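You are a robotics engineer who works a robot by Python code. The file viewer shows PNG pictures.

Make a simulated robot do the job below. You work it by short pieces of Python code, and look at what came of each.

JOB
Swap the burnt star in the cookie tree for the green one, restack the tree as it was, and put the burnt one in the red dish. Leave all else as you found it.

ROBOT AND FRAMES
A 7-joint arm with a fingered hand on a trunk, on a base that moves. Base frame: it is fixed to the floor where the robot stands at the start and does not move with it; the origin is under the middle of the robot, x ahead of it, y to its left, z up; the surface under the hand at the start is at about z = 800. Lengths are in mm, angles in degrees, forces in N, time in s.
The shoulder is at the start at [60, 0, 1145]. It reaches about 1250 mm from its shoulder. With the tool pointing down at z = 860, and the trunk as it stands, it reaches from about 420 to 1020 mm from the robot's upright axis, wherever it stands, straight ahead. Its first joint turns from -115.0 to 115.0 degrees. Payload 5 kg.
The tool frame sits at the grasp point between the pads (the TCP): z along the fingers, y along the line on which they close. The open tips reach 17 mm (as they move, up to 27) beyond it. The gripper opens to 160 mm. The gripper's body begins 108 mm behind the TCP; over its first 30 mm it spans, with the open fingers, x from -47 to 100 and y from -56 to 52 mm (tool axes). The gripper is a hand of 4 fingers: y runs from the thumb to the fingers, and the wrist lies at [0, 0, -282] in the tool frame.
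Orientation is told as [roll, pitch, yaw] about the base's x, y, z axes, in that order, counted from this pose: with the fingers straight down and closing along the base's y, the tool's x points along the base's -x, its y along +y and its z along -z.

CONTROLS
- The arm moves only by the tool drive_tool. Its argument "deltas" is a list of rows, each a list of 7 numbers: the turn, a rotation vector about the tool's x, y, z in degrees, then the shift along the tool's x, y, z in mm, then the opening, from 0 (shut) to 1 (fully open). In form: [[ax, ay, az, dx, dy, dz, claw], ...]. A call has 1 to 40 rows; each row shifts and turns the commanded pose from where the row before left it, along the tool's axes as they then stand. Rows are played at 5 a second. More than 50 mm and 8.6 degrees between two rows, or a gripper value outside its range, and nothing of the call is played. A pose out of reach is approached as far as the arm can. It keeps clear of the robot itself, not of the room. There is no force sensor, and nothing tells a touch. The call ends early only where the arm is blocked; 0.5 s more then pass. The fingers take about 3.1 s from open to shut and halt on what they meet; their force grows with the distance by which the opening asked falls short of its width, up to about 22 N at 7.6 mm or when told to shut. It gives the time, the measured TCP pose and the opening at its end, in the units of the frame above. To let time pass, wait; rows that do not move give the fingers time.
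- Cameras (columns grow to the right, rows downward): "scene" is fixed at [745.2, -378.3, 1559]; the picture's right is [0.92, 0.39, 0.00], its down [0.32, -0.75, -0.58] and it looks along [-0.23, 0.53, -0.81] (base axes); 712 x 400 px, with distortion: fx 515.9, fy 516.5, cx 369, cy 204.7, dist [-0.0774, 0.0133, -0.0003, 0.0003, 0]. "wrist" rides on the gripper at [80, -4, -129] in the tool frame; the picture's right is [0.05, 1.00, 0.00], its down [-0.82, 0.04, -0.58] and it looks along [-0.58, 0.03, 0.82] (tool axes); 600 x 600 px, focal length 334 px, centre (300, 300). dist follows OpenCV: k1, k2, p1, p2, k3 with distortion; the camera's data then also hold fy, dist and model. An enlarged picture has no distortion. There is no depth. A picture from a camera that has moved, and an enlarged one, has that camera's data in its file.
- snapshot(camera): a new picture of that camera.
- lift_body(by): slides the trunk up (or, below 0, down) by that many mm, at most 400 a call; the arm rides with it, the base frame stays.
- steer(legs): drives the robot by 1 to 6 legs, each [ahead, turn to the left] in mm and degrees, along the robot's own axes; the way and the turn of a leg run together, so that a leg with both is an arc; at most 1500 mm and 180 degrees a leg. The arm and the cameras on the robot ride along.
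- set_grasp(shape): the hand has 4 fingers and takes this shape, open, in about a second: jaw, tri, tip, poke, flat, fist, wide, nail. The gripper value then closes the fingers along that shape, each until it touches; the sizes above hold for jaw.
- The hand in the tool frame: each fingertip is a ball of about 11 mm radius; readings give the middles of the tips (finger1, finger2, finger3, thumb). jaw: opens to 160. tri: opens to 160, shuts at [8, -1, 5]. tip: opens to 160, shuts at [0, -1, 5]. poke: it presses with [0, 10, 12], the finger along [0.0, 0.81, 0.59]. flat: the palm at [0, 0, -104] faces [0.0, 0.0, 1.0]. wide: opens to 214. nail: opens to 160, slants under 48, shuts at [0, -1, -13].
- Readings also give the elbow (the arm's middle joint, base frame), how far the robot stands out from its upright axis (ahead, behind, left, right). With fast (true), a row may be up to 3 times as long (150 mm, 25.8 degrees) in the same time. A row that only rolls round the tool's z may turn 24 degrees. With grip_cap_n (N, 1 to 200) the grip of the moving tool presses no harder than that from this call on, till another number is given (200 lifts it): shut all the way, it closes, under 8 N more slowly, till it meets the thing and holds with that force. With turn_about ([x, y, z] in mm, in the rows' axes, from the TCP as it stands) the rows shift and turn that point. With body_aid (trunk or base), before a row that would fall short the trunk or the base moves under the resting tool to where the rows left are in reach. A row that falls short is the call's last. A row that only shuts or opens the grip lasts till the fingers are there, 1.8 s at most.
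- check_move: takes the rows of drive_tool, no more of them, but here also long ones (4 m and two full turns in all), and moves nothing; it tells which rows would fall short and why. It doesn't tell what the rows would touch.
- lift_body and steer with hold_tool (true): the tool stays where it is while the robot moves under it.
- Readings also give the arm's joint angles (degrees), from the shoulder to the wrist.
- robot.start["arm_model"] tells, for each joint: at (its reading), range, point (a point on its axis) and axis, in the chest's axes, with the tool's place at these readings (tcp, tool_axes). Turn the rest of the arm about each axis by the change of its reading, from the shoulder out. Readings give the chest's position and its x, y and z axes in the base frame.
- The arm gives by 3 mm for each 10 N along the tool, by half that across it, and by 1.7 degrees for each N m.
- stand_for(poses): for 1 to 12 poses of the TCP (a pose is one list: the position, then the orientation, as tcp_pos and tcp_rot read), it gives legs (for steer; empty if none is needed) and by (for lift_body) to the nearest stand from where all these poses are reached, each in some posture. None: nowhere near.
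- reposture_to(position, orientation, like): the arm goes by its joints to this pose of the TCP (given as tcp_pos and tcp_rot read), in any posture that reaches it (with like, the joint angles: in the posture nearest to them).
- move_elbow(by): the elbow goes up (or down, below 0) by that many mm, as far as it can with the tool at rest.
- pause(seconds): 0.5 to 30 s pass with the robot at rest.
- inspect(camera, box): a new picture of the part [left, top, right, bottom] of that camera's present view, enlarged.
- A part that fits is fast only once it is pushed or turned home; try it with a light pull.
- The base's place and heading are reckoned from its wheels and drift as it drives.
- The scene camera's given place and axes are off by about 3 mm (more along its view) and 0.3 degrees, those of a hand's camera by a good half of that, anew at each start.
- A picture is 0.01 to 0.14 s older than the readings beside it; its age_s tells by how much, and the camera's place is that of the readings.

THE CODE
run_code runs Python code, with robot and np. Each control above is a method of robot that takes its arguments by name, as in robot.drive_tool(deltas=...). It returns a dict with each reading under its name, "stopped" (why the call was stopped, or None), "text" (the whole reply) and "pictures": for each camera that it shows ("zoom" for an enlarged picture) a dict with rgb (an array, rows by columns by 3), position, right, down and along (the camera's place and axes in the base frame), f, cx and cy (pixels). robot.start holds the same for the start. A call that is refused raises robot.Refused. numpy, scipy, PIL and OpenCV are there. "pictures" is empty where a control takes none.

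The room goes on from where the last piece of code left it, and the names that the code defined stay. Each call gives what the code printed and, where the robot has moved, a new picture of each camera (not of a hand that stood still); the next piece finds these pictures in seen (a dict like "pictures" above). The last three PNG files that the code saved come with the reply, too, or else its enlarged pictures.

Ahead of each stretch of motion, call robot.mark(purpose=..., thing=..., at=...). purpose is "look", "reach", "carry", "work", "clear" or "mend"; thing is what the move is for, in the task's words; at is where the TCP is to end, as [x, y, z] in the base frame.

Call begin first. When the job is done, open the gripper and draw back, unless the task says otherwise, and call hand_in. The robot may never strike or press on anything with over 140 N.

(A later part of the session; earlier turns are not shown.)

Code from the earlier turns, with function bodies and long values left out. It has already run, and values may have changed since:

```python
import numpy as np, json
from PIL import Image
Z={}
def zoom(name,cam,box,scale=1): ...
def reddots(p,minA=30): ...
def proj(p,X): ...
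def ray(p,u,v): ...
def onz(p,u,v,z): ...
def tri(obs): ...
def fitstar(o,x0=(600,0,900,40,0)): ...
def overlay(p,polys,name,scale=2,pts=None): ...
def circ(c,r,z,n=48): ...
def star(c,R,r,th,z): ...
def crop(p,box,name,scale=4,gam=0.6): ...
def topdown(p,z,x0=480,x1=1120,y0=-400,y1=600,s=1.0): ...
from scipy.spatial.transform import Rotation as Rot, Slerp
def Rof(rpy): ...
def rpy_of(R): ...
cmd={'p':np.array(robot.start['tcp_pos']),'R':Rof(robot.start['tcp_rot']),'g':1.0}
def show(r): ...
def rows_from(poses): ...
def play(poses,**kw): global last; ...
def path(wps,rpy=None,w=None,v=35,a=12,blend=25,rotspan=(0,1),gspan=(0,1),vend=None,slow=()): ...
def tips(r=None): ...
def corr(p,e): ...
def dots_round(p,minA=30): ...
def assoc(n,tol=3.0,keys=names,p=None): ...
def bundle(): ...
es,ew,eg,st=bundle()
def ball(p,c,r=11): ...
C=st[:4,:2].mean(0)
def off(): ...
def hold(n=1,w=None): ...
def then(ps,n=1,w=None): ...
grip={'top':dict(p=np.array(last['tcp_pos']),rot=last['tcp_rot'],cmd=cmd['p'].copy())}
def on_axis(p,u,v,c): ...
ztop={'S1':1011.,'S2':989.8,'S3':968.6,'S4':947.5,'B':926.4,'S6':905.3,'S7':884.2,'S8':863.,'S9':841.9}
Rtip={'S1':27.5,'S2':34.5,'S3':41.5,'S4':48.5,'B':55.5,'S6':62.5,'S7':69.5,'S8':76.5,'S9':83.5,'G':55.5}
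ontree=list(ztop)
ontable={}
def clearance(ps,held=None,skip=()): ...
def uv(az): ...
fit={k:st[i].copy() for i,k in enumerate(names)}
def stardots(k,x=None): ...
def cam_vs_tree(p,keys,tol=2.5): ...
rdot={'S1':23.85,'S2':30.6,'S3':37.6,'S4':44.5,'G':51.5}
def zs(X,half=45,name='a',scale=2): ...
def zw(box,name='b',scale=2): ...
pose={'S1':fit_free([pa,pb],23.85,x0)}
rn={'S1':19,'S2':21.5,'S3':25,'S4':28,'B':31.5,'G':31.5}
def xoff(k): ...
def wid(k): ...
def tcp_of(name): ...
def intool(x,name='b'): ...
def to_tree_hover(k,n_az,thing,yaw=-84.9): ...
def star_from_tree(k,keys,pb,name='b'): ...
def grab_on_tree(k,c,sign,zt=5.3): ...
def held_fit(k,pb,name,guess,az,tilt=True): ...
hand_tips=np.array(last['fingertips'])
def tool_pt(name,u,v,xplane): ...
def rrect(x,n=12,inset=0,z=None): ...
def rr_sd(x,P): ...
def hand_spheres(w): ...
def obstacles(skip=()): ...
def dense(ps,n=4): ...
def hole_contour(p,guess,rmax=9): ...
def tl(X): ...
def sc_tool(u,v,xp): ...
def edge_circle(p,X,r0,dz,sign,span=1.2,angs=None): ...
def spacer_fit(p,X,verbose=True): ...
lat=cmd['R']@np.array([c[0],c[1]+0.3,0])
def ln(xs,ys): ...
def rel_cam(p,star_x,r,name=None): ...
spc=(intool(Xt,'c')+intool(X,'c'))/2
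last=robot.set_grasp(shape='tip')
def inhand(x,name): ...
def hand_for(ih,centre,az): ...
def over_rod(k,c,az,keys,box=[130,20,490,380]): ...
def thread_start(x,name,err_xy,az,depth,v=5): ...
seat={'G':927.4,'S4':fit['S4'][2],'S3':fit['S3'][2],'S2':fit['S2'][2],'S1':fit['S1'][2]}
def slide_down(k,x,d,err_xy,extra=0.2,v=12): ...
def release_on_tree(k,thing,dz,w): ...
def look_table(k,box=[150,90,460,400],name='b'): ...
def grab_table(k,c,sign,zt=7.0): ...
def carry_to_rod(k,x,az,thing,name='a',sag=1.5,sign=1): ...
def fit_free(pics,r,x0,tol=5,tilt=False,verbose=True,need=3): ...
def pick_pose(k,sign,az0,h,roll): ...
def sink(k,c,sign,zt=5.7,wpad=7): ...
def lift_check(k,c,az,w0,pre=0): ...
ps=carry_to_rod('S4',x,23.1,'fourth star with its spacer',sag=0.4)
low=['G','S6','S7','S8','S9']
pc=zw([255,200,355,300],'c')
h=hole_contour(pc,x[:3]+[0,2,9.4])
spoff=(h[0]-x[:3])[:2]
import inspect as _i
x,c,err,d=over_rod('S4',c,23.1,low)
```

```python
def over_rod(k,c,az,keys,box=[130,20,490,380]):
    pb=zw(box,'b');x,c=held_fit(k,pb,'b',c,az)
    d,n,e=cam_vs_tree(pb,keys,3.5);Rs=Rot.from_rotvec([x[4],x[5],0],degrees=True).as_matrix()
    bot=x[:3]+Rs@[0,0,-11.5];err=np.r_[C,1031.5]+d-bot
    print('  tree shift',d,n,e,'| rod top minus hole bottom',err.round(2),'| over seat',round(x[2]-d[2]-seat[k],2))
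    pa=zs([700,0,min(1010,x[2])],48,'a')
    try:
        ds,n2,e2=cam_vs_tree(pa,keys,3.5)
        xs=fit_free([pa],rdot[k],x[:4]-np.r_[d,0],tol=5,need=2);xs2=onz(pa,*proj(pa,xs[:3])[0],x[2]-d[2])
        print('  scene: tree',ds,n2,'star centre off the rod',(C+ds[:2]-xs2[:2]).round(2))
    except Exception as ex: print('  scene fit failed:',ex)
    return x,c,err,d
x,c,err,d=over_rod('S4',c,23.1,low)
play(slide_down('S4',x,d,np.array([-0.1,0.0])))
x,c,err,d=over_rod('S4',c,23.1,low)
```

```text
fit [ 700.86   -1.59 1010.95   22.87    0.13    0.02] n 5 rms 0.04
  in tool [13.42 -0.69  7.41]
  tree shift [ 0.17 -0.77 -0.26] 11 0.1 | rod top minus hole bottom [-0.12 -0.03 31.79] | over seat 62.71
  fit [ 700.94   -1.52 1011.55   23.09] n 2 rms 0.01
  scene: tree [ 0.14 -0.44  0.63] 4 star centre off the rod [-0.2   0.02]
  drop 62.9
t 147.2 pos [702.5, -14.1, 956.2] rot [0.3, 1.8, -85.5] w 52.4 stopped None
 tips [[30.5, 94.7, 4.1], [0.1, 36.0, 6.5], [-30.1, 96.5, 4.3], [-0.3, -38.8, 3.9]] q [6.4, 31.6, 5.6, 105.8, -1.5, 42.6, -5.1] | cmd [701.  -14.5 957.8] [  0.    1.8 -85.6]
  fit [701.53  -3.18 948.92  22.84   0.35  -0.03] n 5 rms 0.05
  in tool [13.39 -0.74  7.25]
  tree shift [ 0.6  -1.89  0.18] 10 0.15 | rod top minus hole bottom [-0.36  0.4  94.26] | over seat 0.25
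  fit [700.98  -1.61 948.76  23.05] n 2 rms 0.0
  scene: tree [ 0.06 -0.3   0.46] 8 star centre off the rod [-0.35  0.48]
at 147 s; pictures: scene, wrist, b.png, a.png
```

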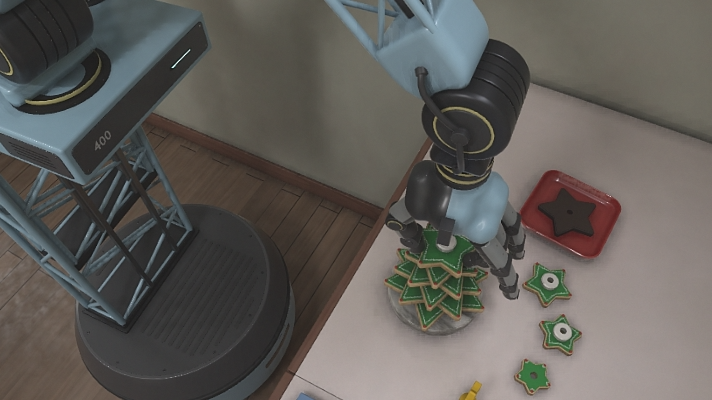

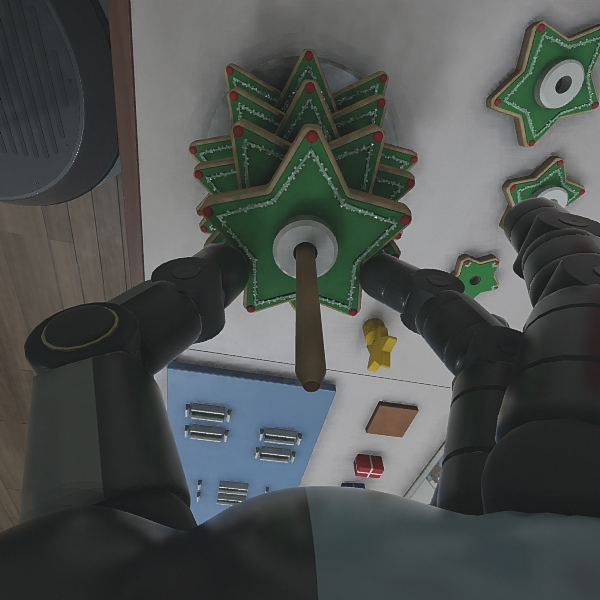

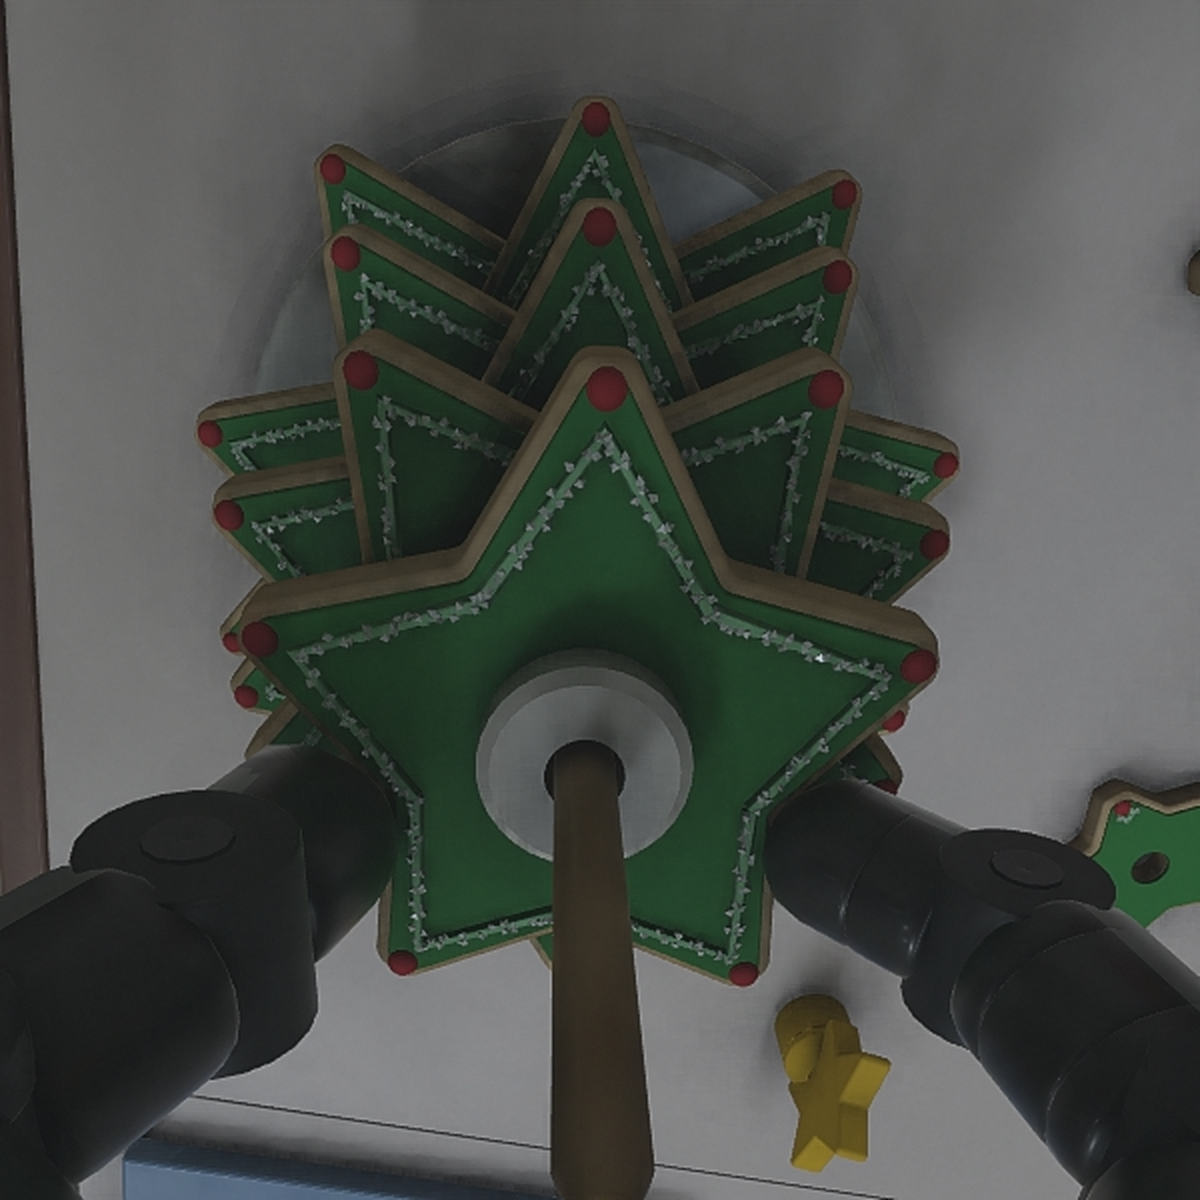

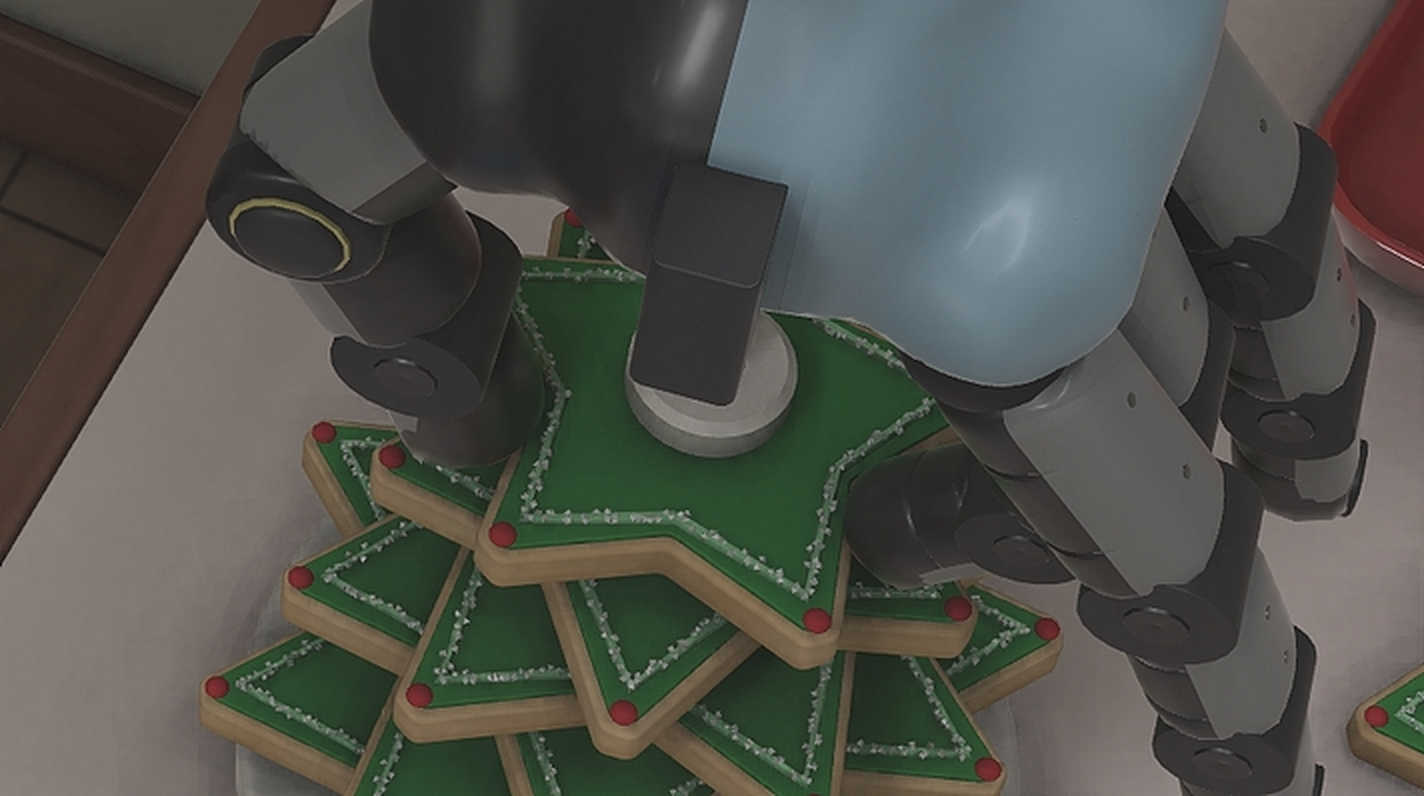

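```python
release_on_tree('S4','fourth star with its spacer',0,72)
pb=zw([130,20,490,380],'b');x=fit_free([pb],rdot['S4'],x[:4],tilt=True);d,n,e=cam_vs_tree(pb,low,3.5);print((x[:3]-d).round(2),d,n,e)
ontree.append('S4');ztop['sp']=934.1+21.1
p0=cmd['p'];tg,rp=pick_pose('S3',-1,59.1,848,0);print(tg,rp,wid('S3'),xoff('S3'))
ps=path([[p0[0],p0[1],1075],[tg[0],tg[1],1075],tg],rpy=rp,w=wid('S3')+16,v=42,a=12,blend=[35,110],rotspan=(0.3,0.8),gspan=(0.4,0.8))
print(len(ps),clearance(dense(ps)))
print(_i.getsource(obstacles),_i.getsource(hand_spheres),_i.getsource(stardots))
```

```text
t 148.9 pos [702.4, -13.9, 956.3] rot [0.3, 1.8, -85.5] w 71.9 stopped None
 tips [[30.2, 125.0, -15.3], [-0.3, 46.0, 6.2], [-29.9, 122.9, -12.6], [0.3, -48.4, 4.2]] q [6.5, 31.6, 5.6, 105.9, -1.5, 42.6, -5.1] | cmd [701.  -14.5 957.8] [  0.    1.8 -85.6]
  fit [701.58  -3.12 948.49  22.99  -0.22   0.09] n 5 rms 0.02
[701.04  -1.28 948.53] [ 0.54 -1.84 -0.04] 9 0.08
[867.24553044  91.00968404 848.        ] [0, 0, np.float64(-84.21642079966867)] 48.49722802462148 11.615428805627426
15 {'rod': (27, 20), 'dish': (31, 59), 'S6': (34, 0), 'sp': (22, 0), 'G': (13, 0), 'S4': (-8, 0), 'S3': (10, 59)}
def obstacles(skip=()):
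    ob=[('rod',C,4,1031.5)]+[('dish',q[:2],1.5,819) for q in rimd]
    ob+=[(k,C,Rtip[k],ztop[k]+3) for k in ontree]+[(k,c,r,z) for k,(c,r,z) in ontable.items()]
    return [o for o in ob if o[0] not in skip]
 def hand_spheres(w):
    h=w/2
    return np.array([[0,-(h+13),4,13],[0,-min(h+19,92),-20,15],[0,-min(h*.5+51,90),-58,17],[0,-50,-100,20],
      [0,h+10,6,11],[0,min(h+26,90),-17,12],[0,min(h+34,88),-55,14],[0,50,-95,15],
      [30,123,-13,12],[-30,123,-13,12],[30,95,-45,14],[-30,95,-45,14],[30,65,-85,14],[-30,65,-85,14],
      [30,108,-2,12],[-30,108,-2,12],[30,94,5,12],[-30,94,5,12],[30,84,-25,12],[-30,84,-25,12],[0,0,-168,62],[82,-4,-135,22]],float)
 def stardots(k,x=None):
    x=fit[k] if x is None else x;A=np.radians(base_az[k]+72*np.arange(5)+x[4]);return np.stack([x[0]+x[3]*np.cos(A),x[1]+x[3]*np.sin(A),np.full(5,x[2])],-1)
at 149 s; pictures: scene, wrist, b.png
```

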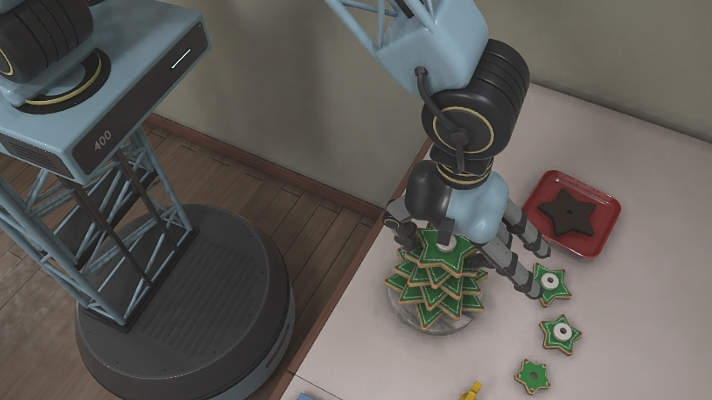

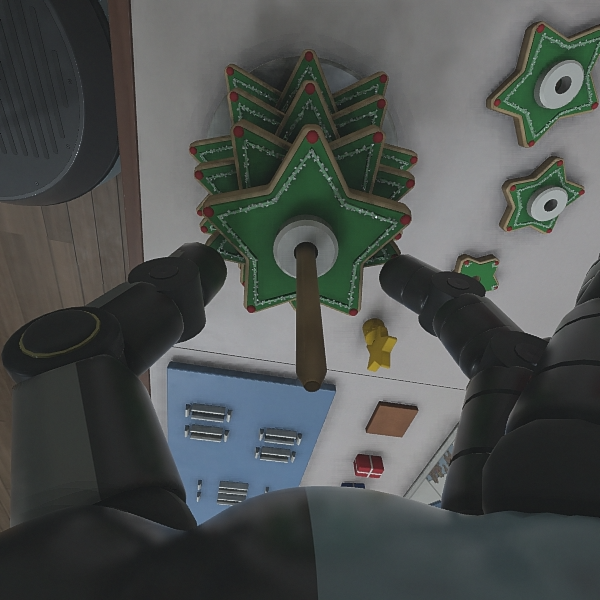

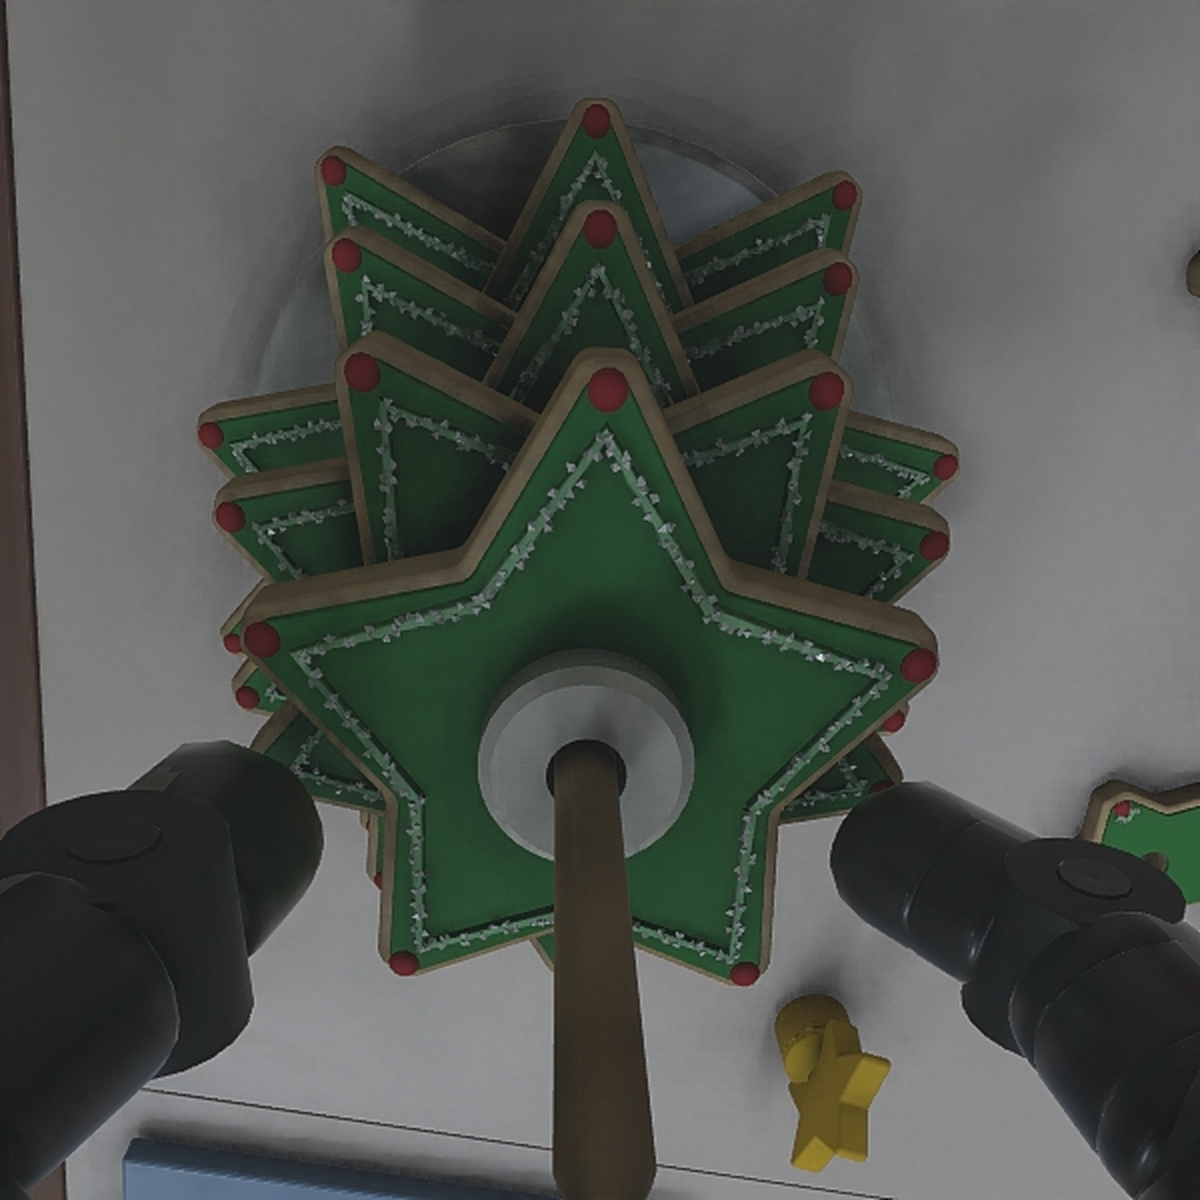

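```python
fit['S4'][:3]=x[:3]-d;fit['S4'][4]+=x[3]-23.1
robot.mark(purpose='reach',thing='third star with its spacer',at=[tg[0],tg[1],818])
play(ps)
x,c=look_table('S3',box=[150,130,460,440])
pb=corr(Z['b'],ew);sp=spacer_fit(pb,x[:3]+[0,0,9.3]);print('spacer offset',(sp-x[:3]).round(2))
```

```text
t 152.4 pos [868.1, 90.7, 847.0] rot [-0.1, 0.1, -84.0] w 64.9 stopped None
 tips [[30.2, 123.2, -13.8], [-0.3, 43.0, 6.8], [-30.3, 121.7, -13.5], [0.6, -44.8, 4.3]] q [-3.8, 55.3, 4.4, 75.2, -4.8, 49.8, 3.5] | cmd [867.2  91.  848. ] [  0.    0.  -84.2]
  fit [867.49  80.27 810.17  59.88] n 5 rms 0.07
  in tool [-10.21  -2.56  35.63] turn off 0.1
  spacer [867.65  81.38 821.56] hole res -0.108 flat res 0.044 60 56
spacer offset [ 0.17  1.11 11.39]
at 152 s; pictures: scene, wrist, b.png
```

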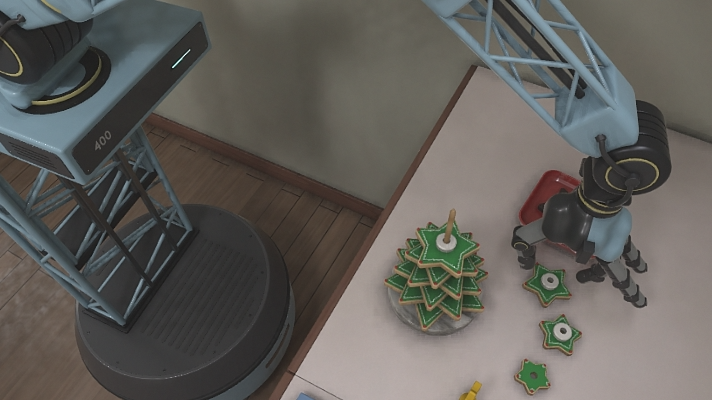

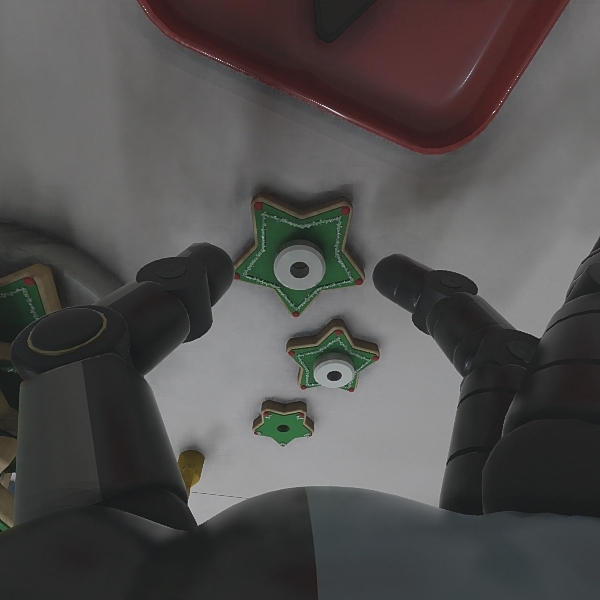

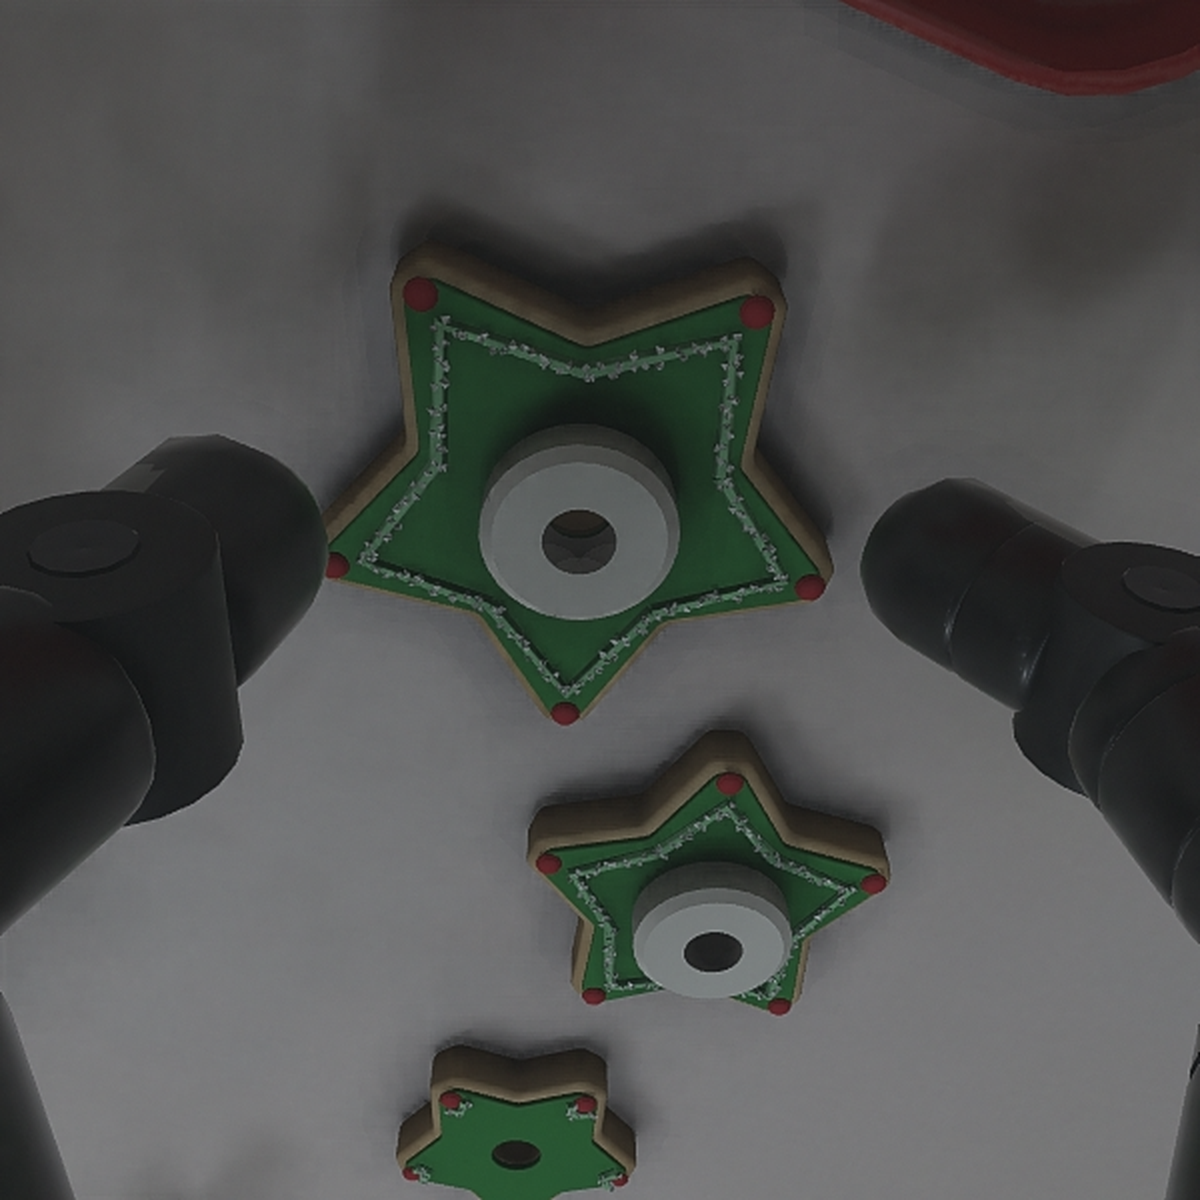

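```python
pose['S3'][3]=x[3]
x,c=sink('S3',c,-1,zt=5.5)
```

```text
target [865.8  92.3 817.9]
t 154.2 pos [866.0, 91.4, 818.6] rot [0.0, 0.1, -84.0] w 54.7 stopped None
 tips [[30.3, 125.0, -15.2], [0.0, 38.3, 6.7], [-30.5, 125.1, -15.1], [-0.3, -39.8, 3.6]] q [-4.0, 57.2, 4.3, 75.3, -4.9, 47.7, 3.7] | cmd [865.8  92.3 817.9] [  0.    0.  -84.2]
  fit [867.45  78.67 808.76  59.82  -0.38  -0.09] n 5 rms 0.03
  in tool [-12.33  -1.1    7.79]
at 154 s; pictures: scene, wrist, a.png
```

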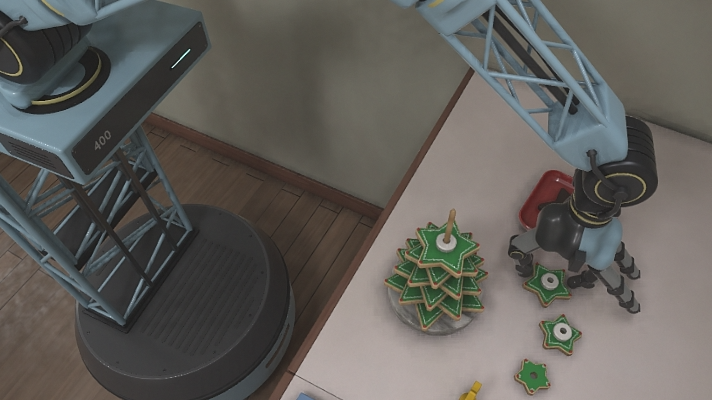

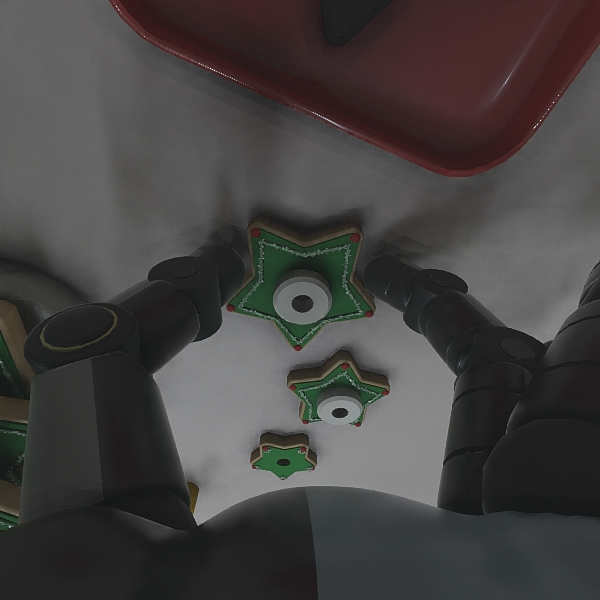

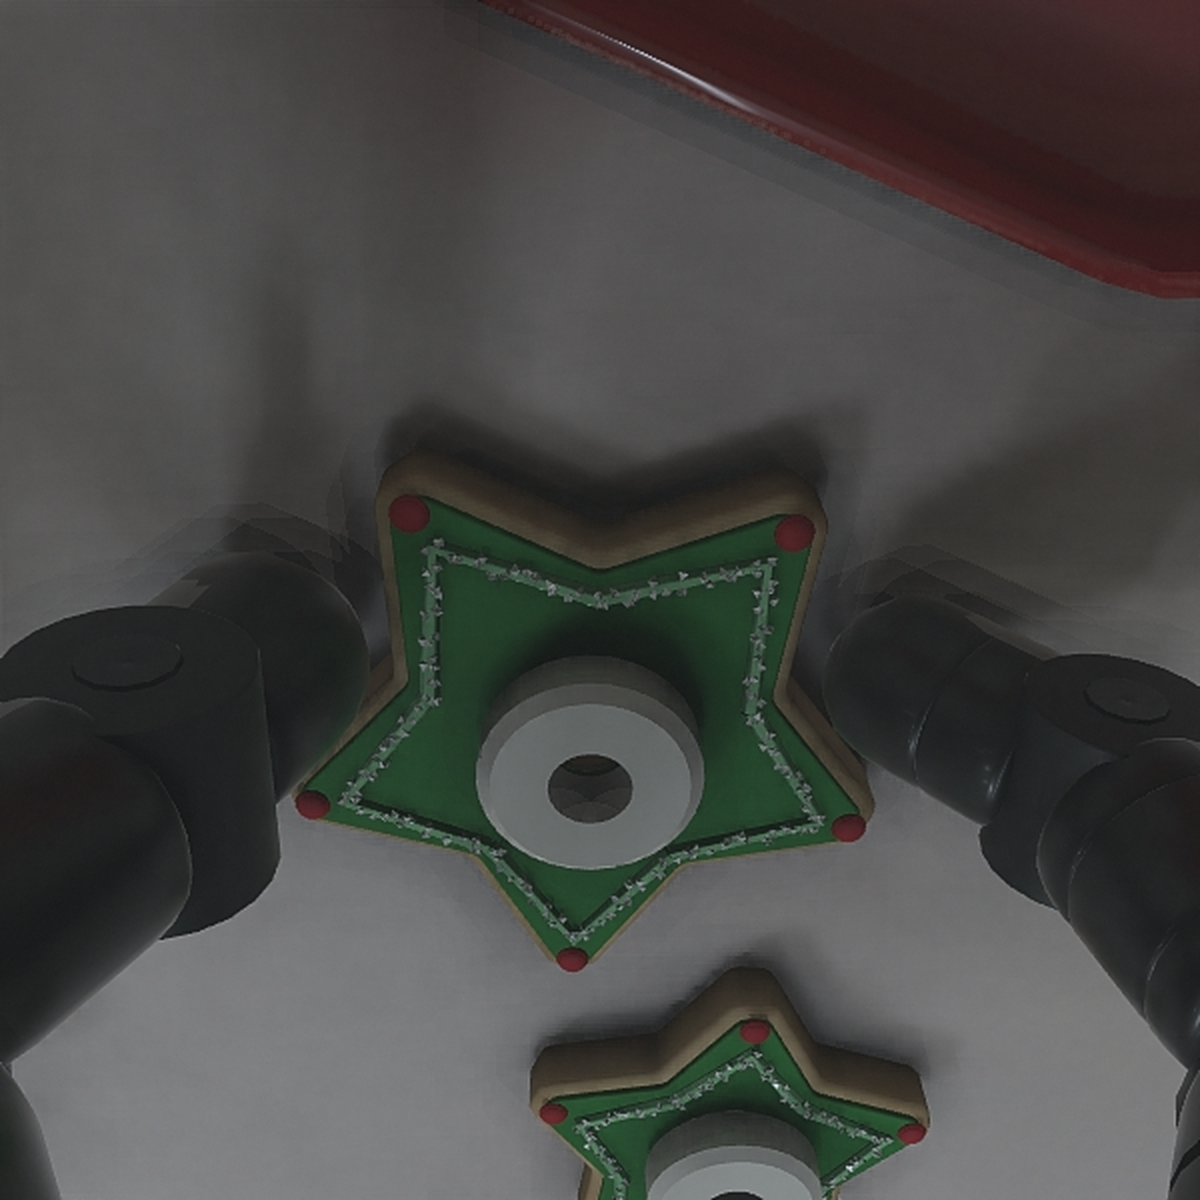

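```python
pa=zs([866,90,808],30,'a')
pb=zw([150,200,270,320],'c',1.5);pb=zw([345,220,465,340],'d',1.5)
pb=zw([150,100,460,410],'b');x,c=held_fit('S3',pb,'b',c,59.8);x0,c0=held_fit('S3',pb,'b',c,59.8,tilt=False)
for n in 'acd': Image.open(n+'.png').point(lambda v:min(255,int(v*2))).save(n+'2.png')
print(last['text'])
```

```text
fit [867.44  78.72 808.83  59.81  -0.31  -0.21] n 5 rms 0.02
  in tool [-12.28  -1.11   7.73]
  fit [867.41  78.81 808.89  59.77] n 5 rms 0.04
  in tool [-12.19  -1.13   7.66]
time_s: 154.2
tcp_pos: [866.0, 91.4, 818.6]
tcp_rot: [0.0, 0.1, -84.0]
width: 54.7
shape: tip
fingertips: [[30.3, 125.0, -15.2], [0.0, 38.3, 6.7], [-30.5, 125.1, -15.1], [-0.3, -39.8, 3.6]]
joint angles: [-4.0, 57.2, 4.3, 75.3, -4.9, 47.7, 3.7]
elbow: [504.9, 32.8, 1379.2]
joints allow a turn about the tool's z of: [200.0, -210.0]
trunk travel left (down, up): [-500.0, 490.0]
robot x, y, heading: [-0.6, -3.1, 0.0]
stands out: [1010.0, 310.0, 350.0, 350.0]
chest position: [1.2, -0.3, 1144.1]
chest axes: [[1.0, 0.0, 0.0002], [0.0, 1.0, -0.0001], [-0.0002, 0.0001, 1.0]]
at 154 s; pictures: a2.png, c2.png, d2.png
```

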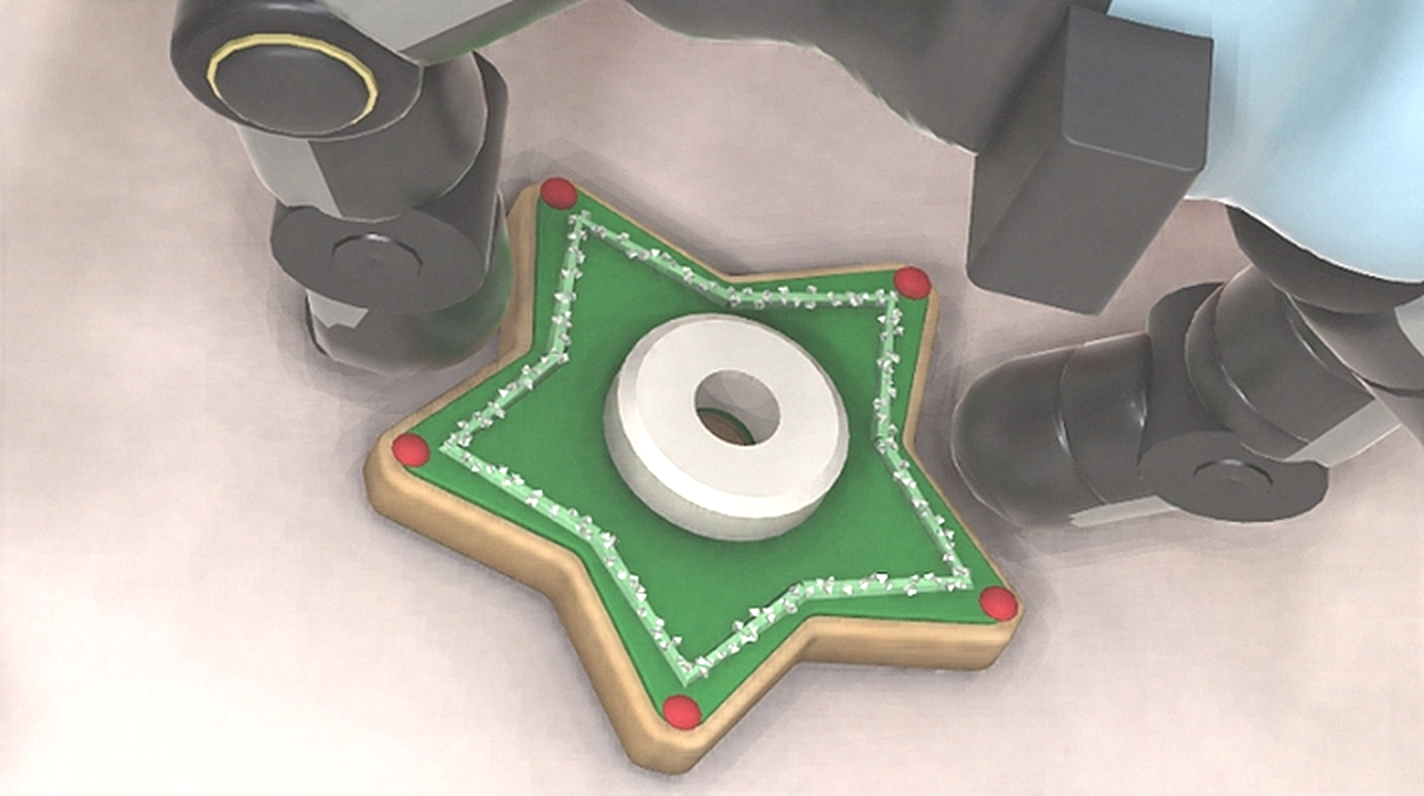

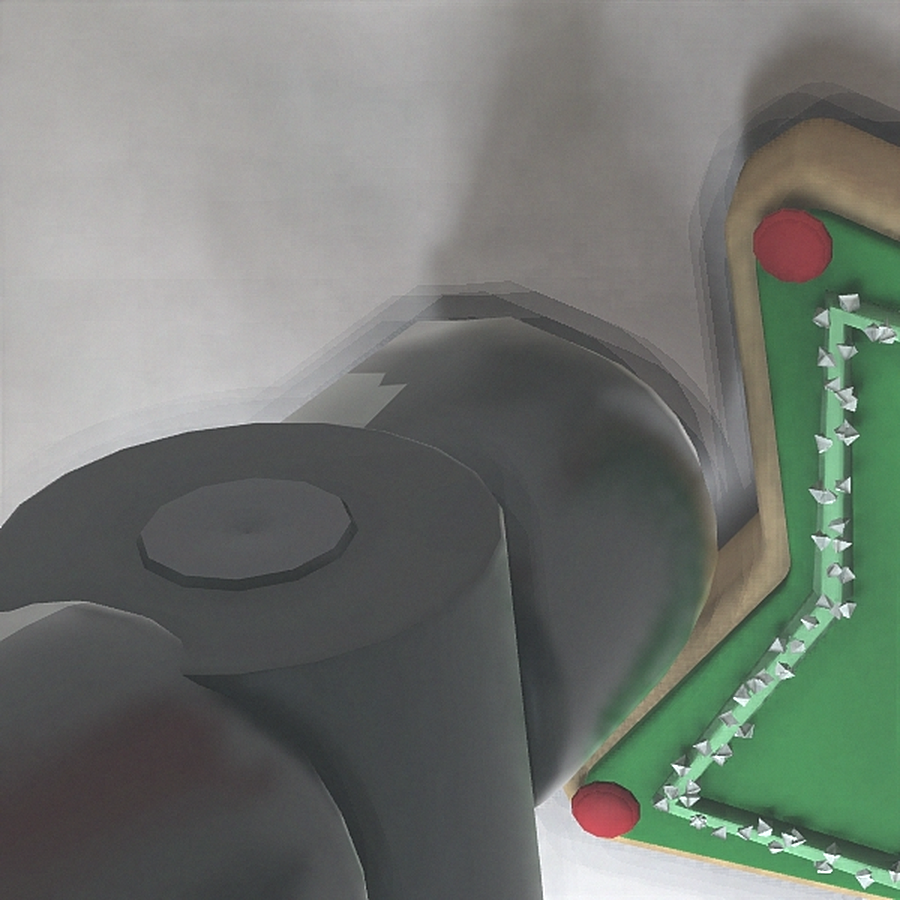

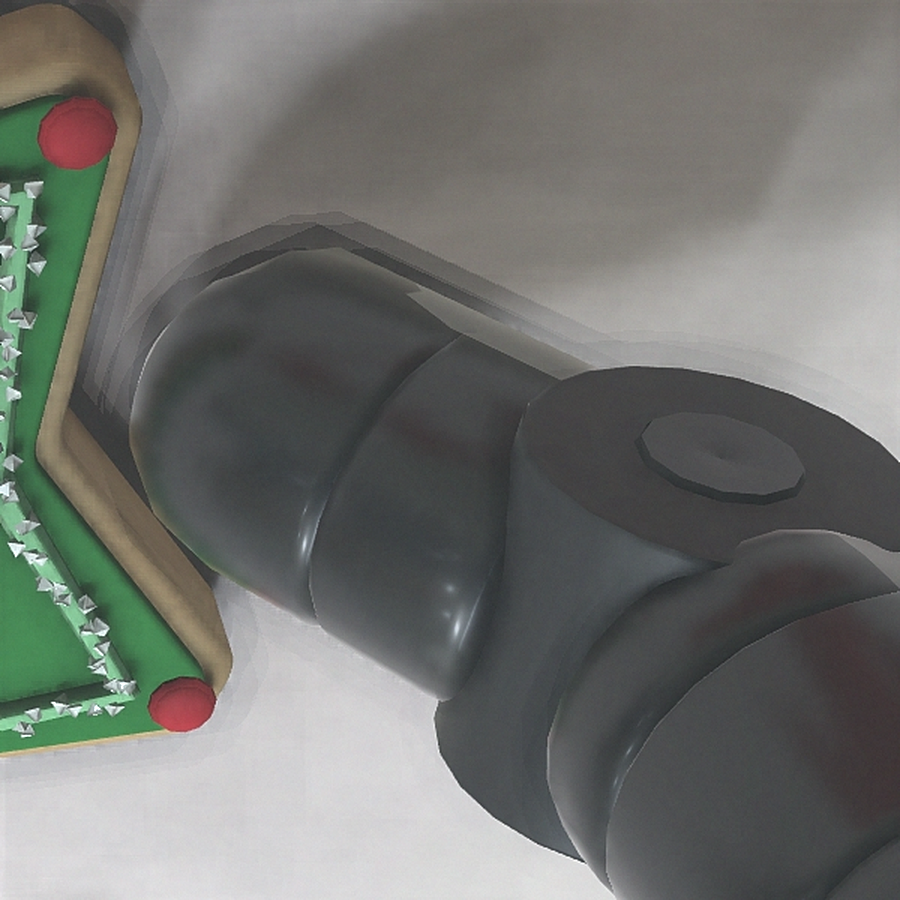

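```python
import os,time
print(list(Z.keys()))
print(sorted([(f,round(time.time()-os.path.getmtime(f))) for f in os.listdir('.') if f.endswith('.png')],key=lambda a:a[1]))
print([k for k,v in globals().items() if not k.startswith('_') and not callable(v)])
print(grip)
```

```text
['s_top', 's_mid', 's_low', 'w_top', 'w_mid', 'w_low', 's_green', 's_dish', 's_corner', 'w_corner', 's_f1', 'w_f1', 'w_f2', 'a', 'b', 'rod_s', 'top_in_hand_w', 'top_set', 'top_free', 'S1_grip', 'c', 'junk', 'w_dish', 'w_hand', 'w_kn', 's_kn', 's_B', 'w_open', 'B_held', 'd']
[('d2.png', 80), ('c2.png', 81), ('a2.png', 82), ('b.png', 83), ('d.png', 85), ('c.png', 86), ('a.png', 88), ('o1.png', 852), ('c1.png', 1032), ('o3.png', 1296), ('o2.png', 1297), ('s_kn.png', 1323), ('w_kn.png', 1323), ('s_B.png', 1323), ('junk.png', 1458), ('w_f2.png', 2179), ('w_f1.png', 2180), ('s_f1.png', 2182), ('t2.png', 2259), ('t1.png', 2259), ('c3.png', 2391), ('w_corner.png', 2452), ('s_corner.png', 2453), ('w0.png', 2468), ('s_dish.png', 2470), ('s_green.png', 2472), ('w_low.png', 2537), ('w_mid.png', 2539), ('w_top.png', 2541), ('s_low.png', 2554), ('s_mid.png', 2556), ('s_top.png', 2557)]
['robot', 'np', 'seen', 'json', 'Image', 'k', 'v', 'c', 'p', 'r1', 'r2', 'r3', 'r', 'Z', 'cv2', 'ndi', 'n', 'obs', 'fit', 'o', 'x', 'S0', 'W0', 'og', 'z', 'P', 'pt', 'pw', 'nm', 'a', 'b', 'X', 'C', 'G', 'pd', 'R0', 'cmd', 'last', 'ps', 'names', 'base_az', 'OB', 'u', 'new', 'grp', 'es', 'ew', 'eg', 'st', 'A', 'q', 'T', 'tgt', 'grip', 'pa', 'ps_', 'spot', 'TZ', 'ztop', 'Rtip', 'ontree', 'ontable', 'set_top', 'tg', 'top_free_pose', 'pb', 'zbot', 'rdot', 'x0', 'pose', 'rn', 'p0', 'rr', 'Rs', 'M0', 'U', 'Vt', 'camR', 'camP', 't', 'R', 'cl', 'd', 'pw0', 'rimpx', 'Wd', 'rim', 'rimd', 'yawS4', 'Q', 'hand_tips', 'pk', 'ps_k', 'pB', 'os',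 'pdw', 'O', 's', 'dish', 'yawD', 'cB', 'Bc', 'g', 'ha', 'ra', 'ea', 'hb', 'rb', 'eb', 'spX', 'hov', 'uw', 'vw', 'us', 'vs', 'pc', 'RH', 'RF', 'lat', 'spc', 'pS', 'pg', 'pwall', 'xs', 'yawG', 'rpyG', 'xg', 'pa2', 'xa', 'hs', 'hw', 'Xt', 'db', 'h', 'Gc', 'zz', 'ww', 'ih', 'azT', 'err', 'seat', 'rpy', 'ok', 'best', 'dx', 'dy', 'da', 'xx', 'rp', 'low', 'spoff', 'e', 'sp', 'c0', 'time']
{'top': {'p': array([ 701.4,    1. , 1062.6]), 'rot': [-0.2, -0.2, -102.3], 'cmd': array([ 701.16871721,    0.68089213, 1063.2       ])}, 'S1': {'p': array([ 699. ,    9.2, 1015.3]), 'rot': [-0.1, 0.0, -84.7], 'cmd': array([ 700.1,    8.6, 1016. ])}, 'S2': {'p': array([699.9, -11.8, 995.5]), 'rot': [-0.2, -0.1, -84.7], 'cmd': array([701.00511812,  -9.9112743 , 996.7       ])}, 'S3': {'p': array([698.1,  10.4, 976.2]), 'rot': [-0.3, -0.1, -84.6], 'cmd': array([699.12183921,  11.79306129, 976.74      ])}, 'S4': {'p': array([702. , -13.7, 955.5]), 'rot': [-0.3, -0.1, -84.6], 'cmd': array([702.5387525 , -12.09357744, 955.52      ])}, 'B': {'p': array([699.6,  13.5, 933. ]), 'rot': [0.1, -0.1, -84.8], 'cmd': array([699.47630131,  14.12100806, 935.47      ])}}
at 154 s; pictures: none, as the robot has not moved
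```

```python
fs=['o1.png','c1.png','o3.png','o2.png','s_kn.png','w_kn.png']
sh=Image.new('RGB',(1800,1200))
for i,f in enumerate(fs):
    im=Image.open(f).convert('RGB');im.thumbnail((600,600));sh.paste(im,((i%3)*600,(i//3)*600))
sh.save('sheet.png')
print(hand_tips, spc, lat)
```

```text
[[ 30.   95.2   5.6]
 [ -0.2  35.8   6.2]
 [-29.9  94.5   5.2]
 [ -0.1 -39.4   4.6]] [ 0.42  -2.735 -6.915] [-4.36390409  0.69089878 -0.        ]
at 154 s; pictures: sheet.png
```

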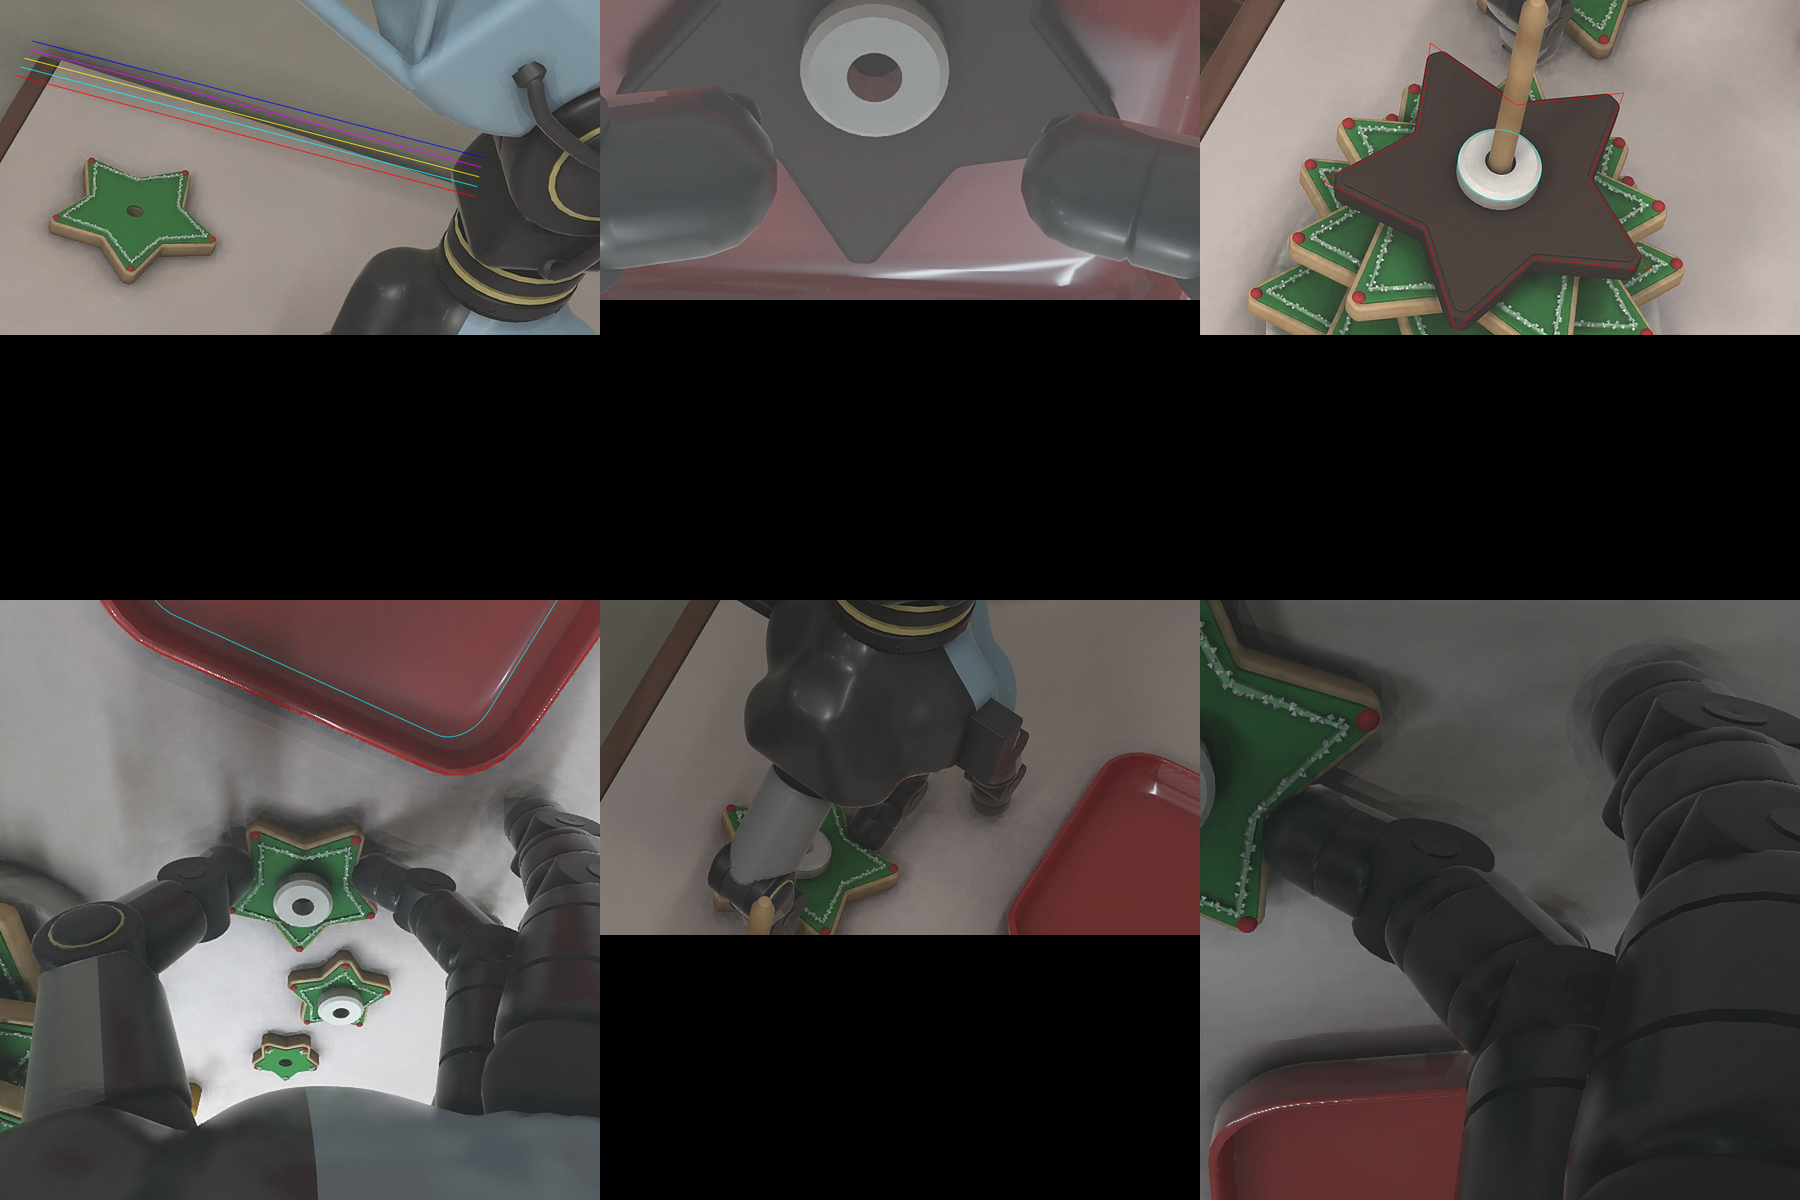

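```python
play(hold(3,wid('S3')-12),grip_cap_n=6)
pb=zw([150,100,460,410],'a');x,c=held_fit('S3',pb,'a',c,59.8)
```

```text
t 155.3 pos [865.5, 91.4, 818.4] rot [-0.1, 0.1, -84.0] w 46.7 stopped None
 tips [[30.3, 119.7, -11.1], [0.0, 33.1, 6.6], [-29.6, 119.5, -10.9], [0.1, -35.7, 4.3]] q [-4.0, 57.3, 4.3, 75.3, -4.9, 47.8, 3.7] | cmd [865.8  92.3 817.9] [  0.    0.  -84.2]
  fit [865.85  79.36 810.69  60.36  -0.2   -0.15] n 5 rms 0.06
  in tool [-12.53  -0.72   7.51]
at 155 s; pictures: scene, wrist, a.png
```

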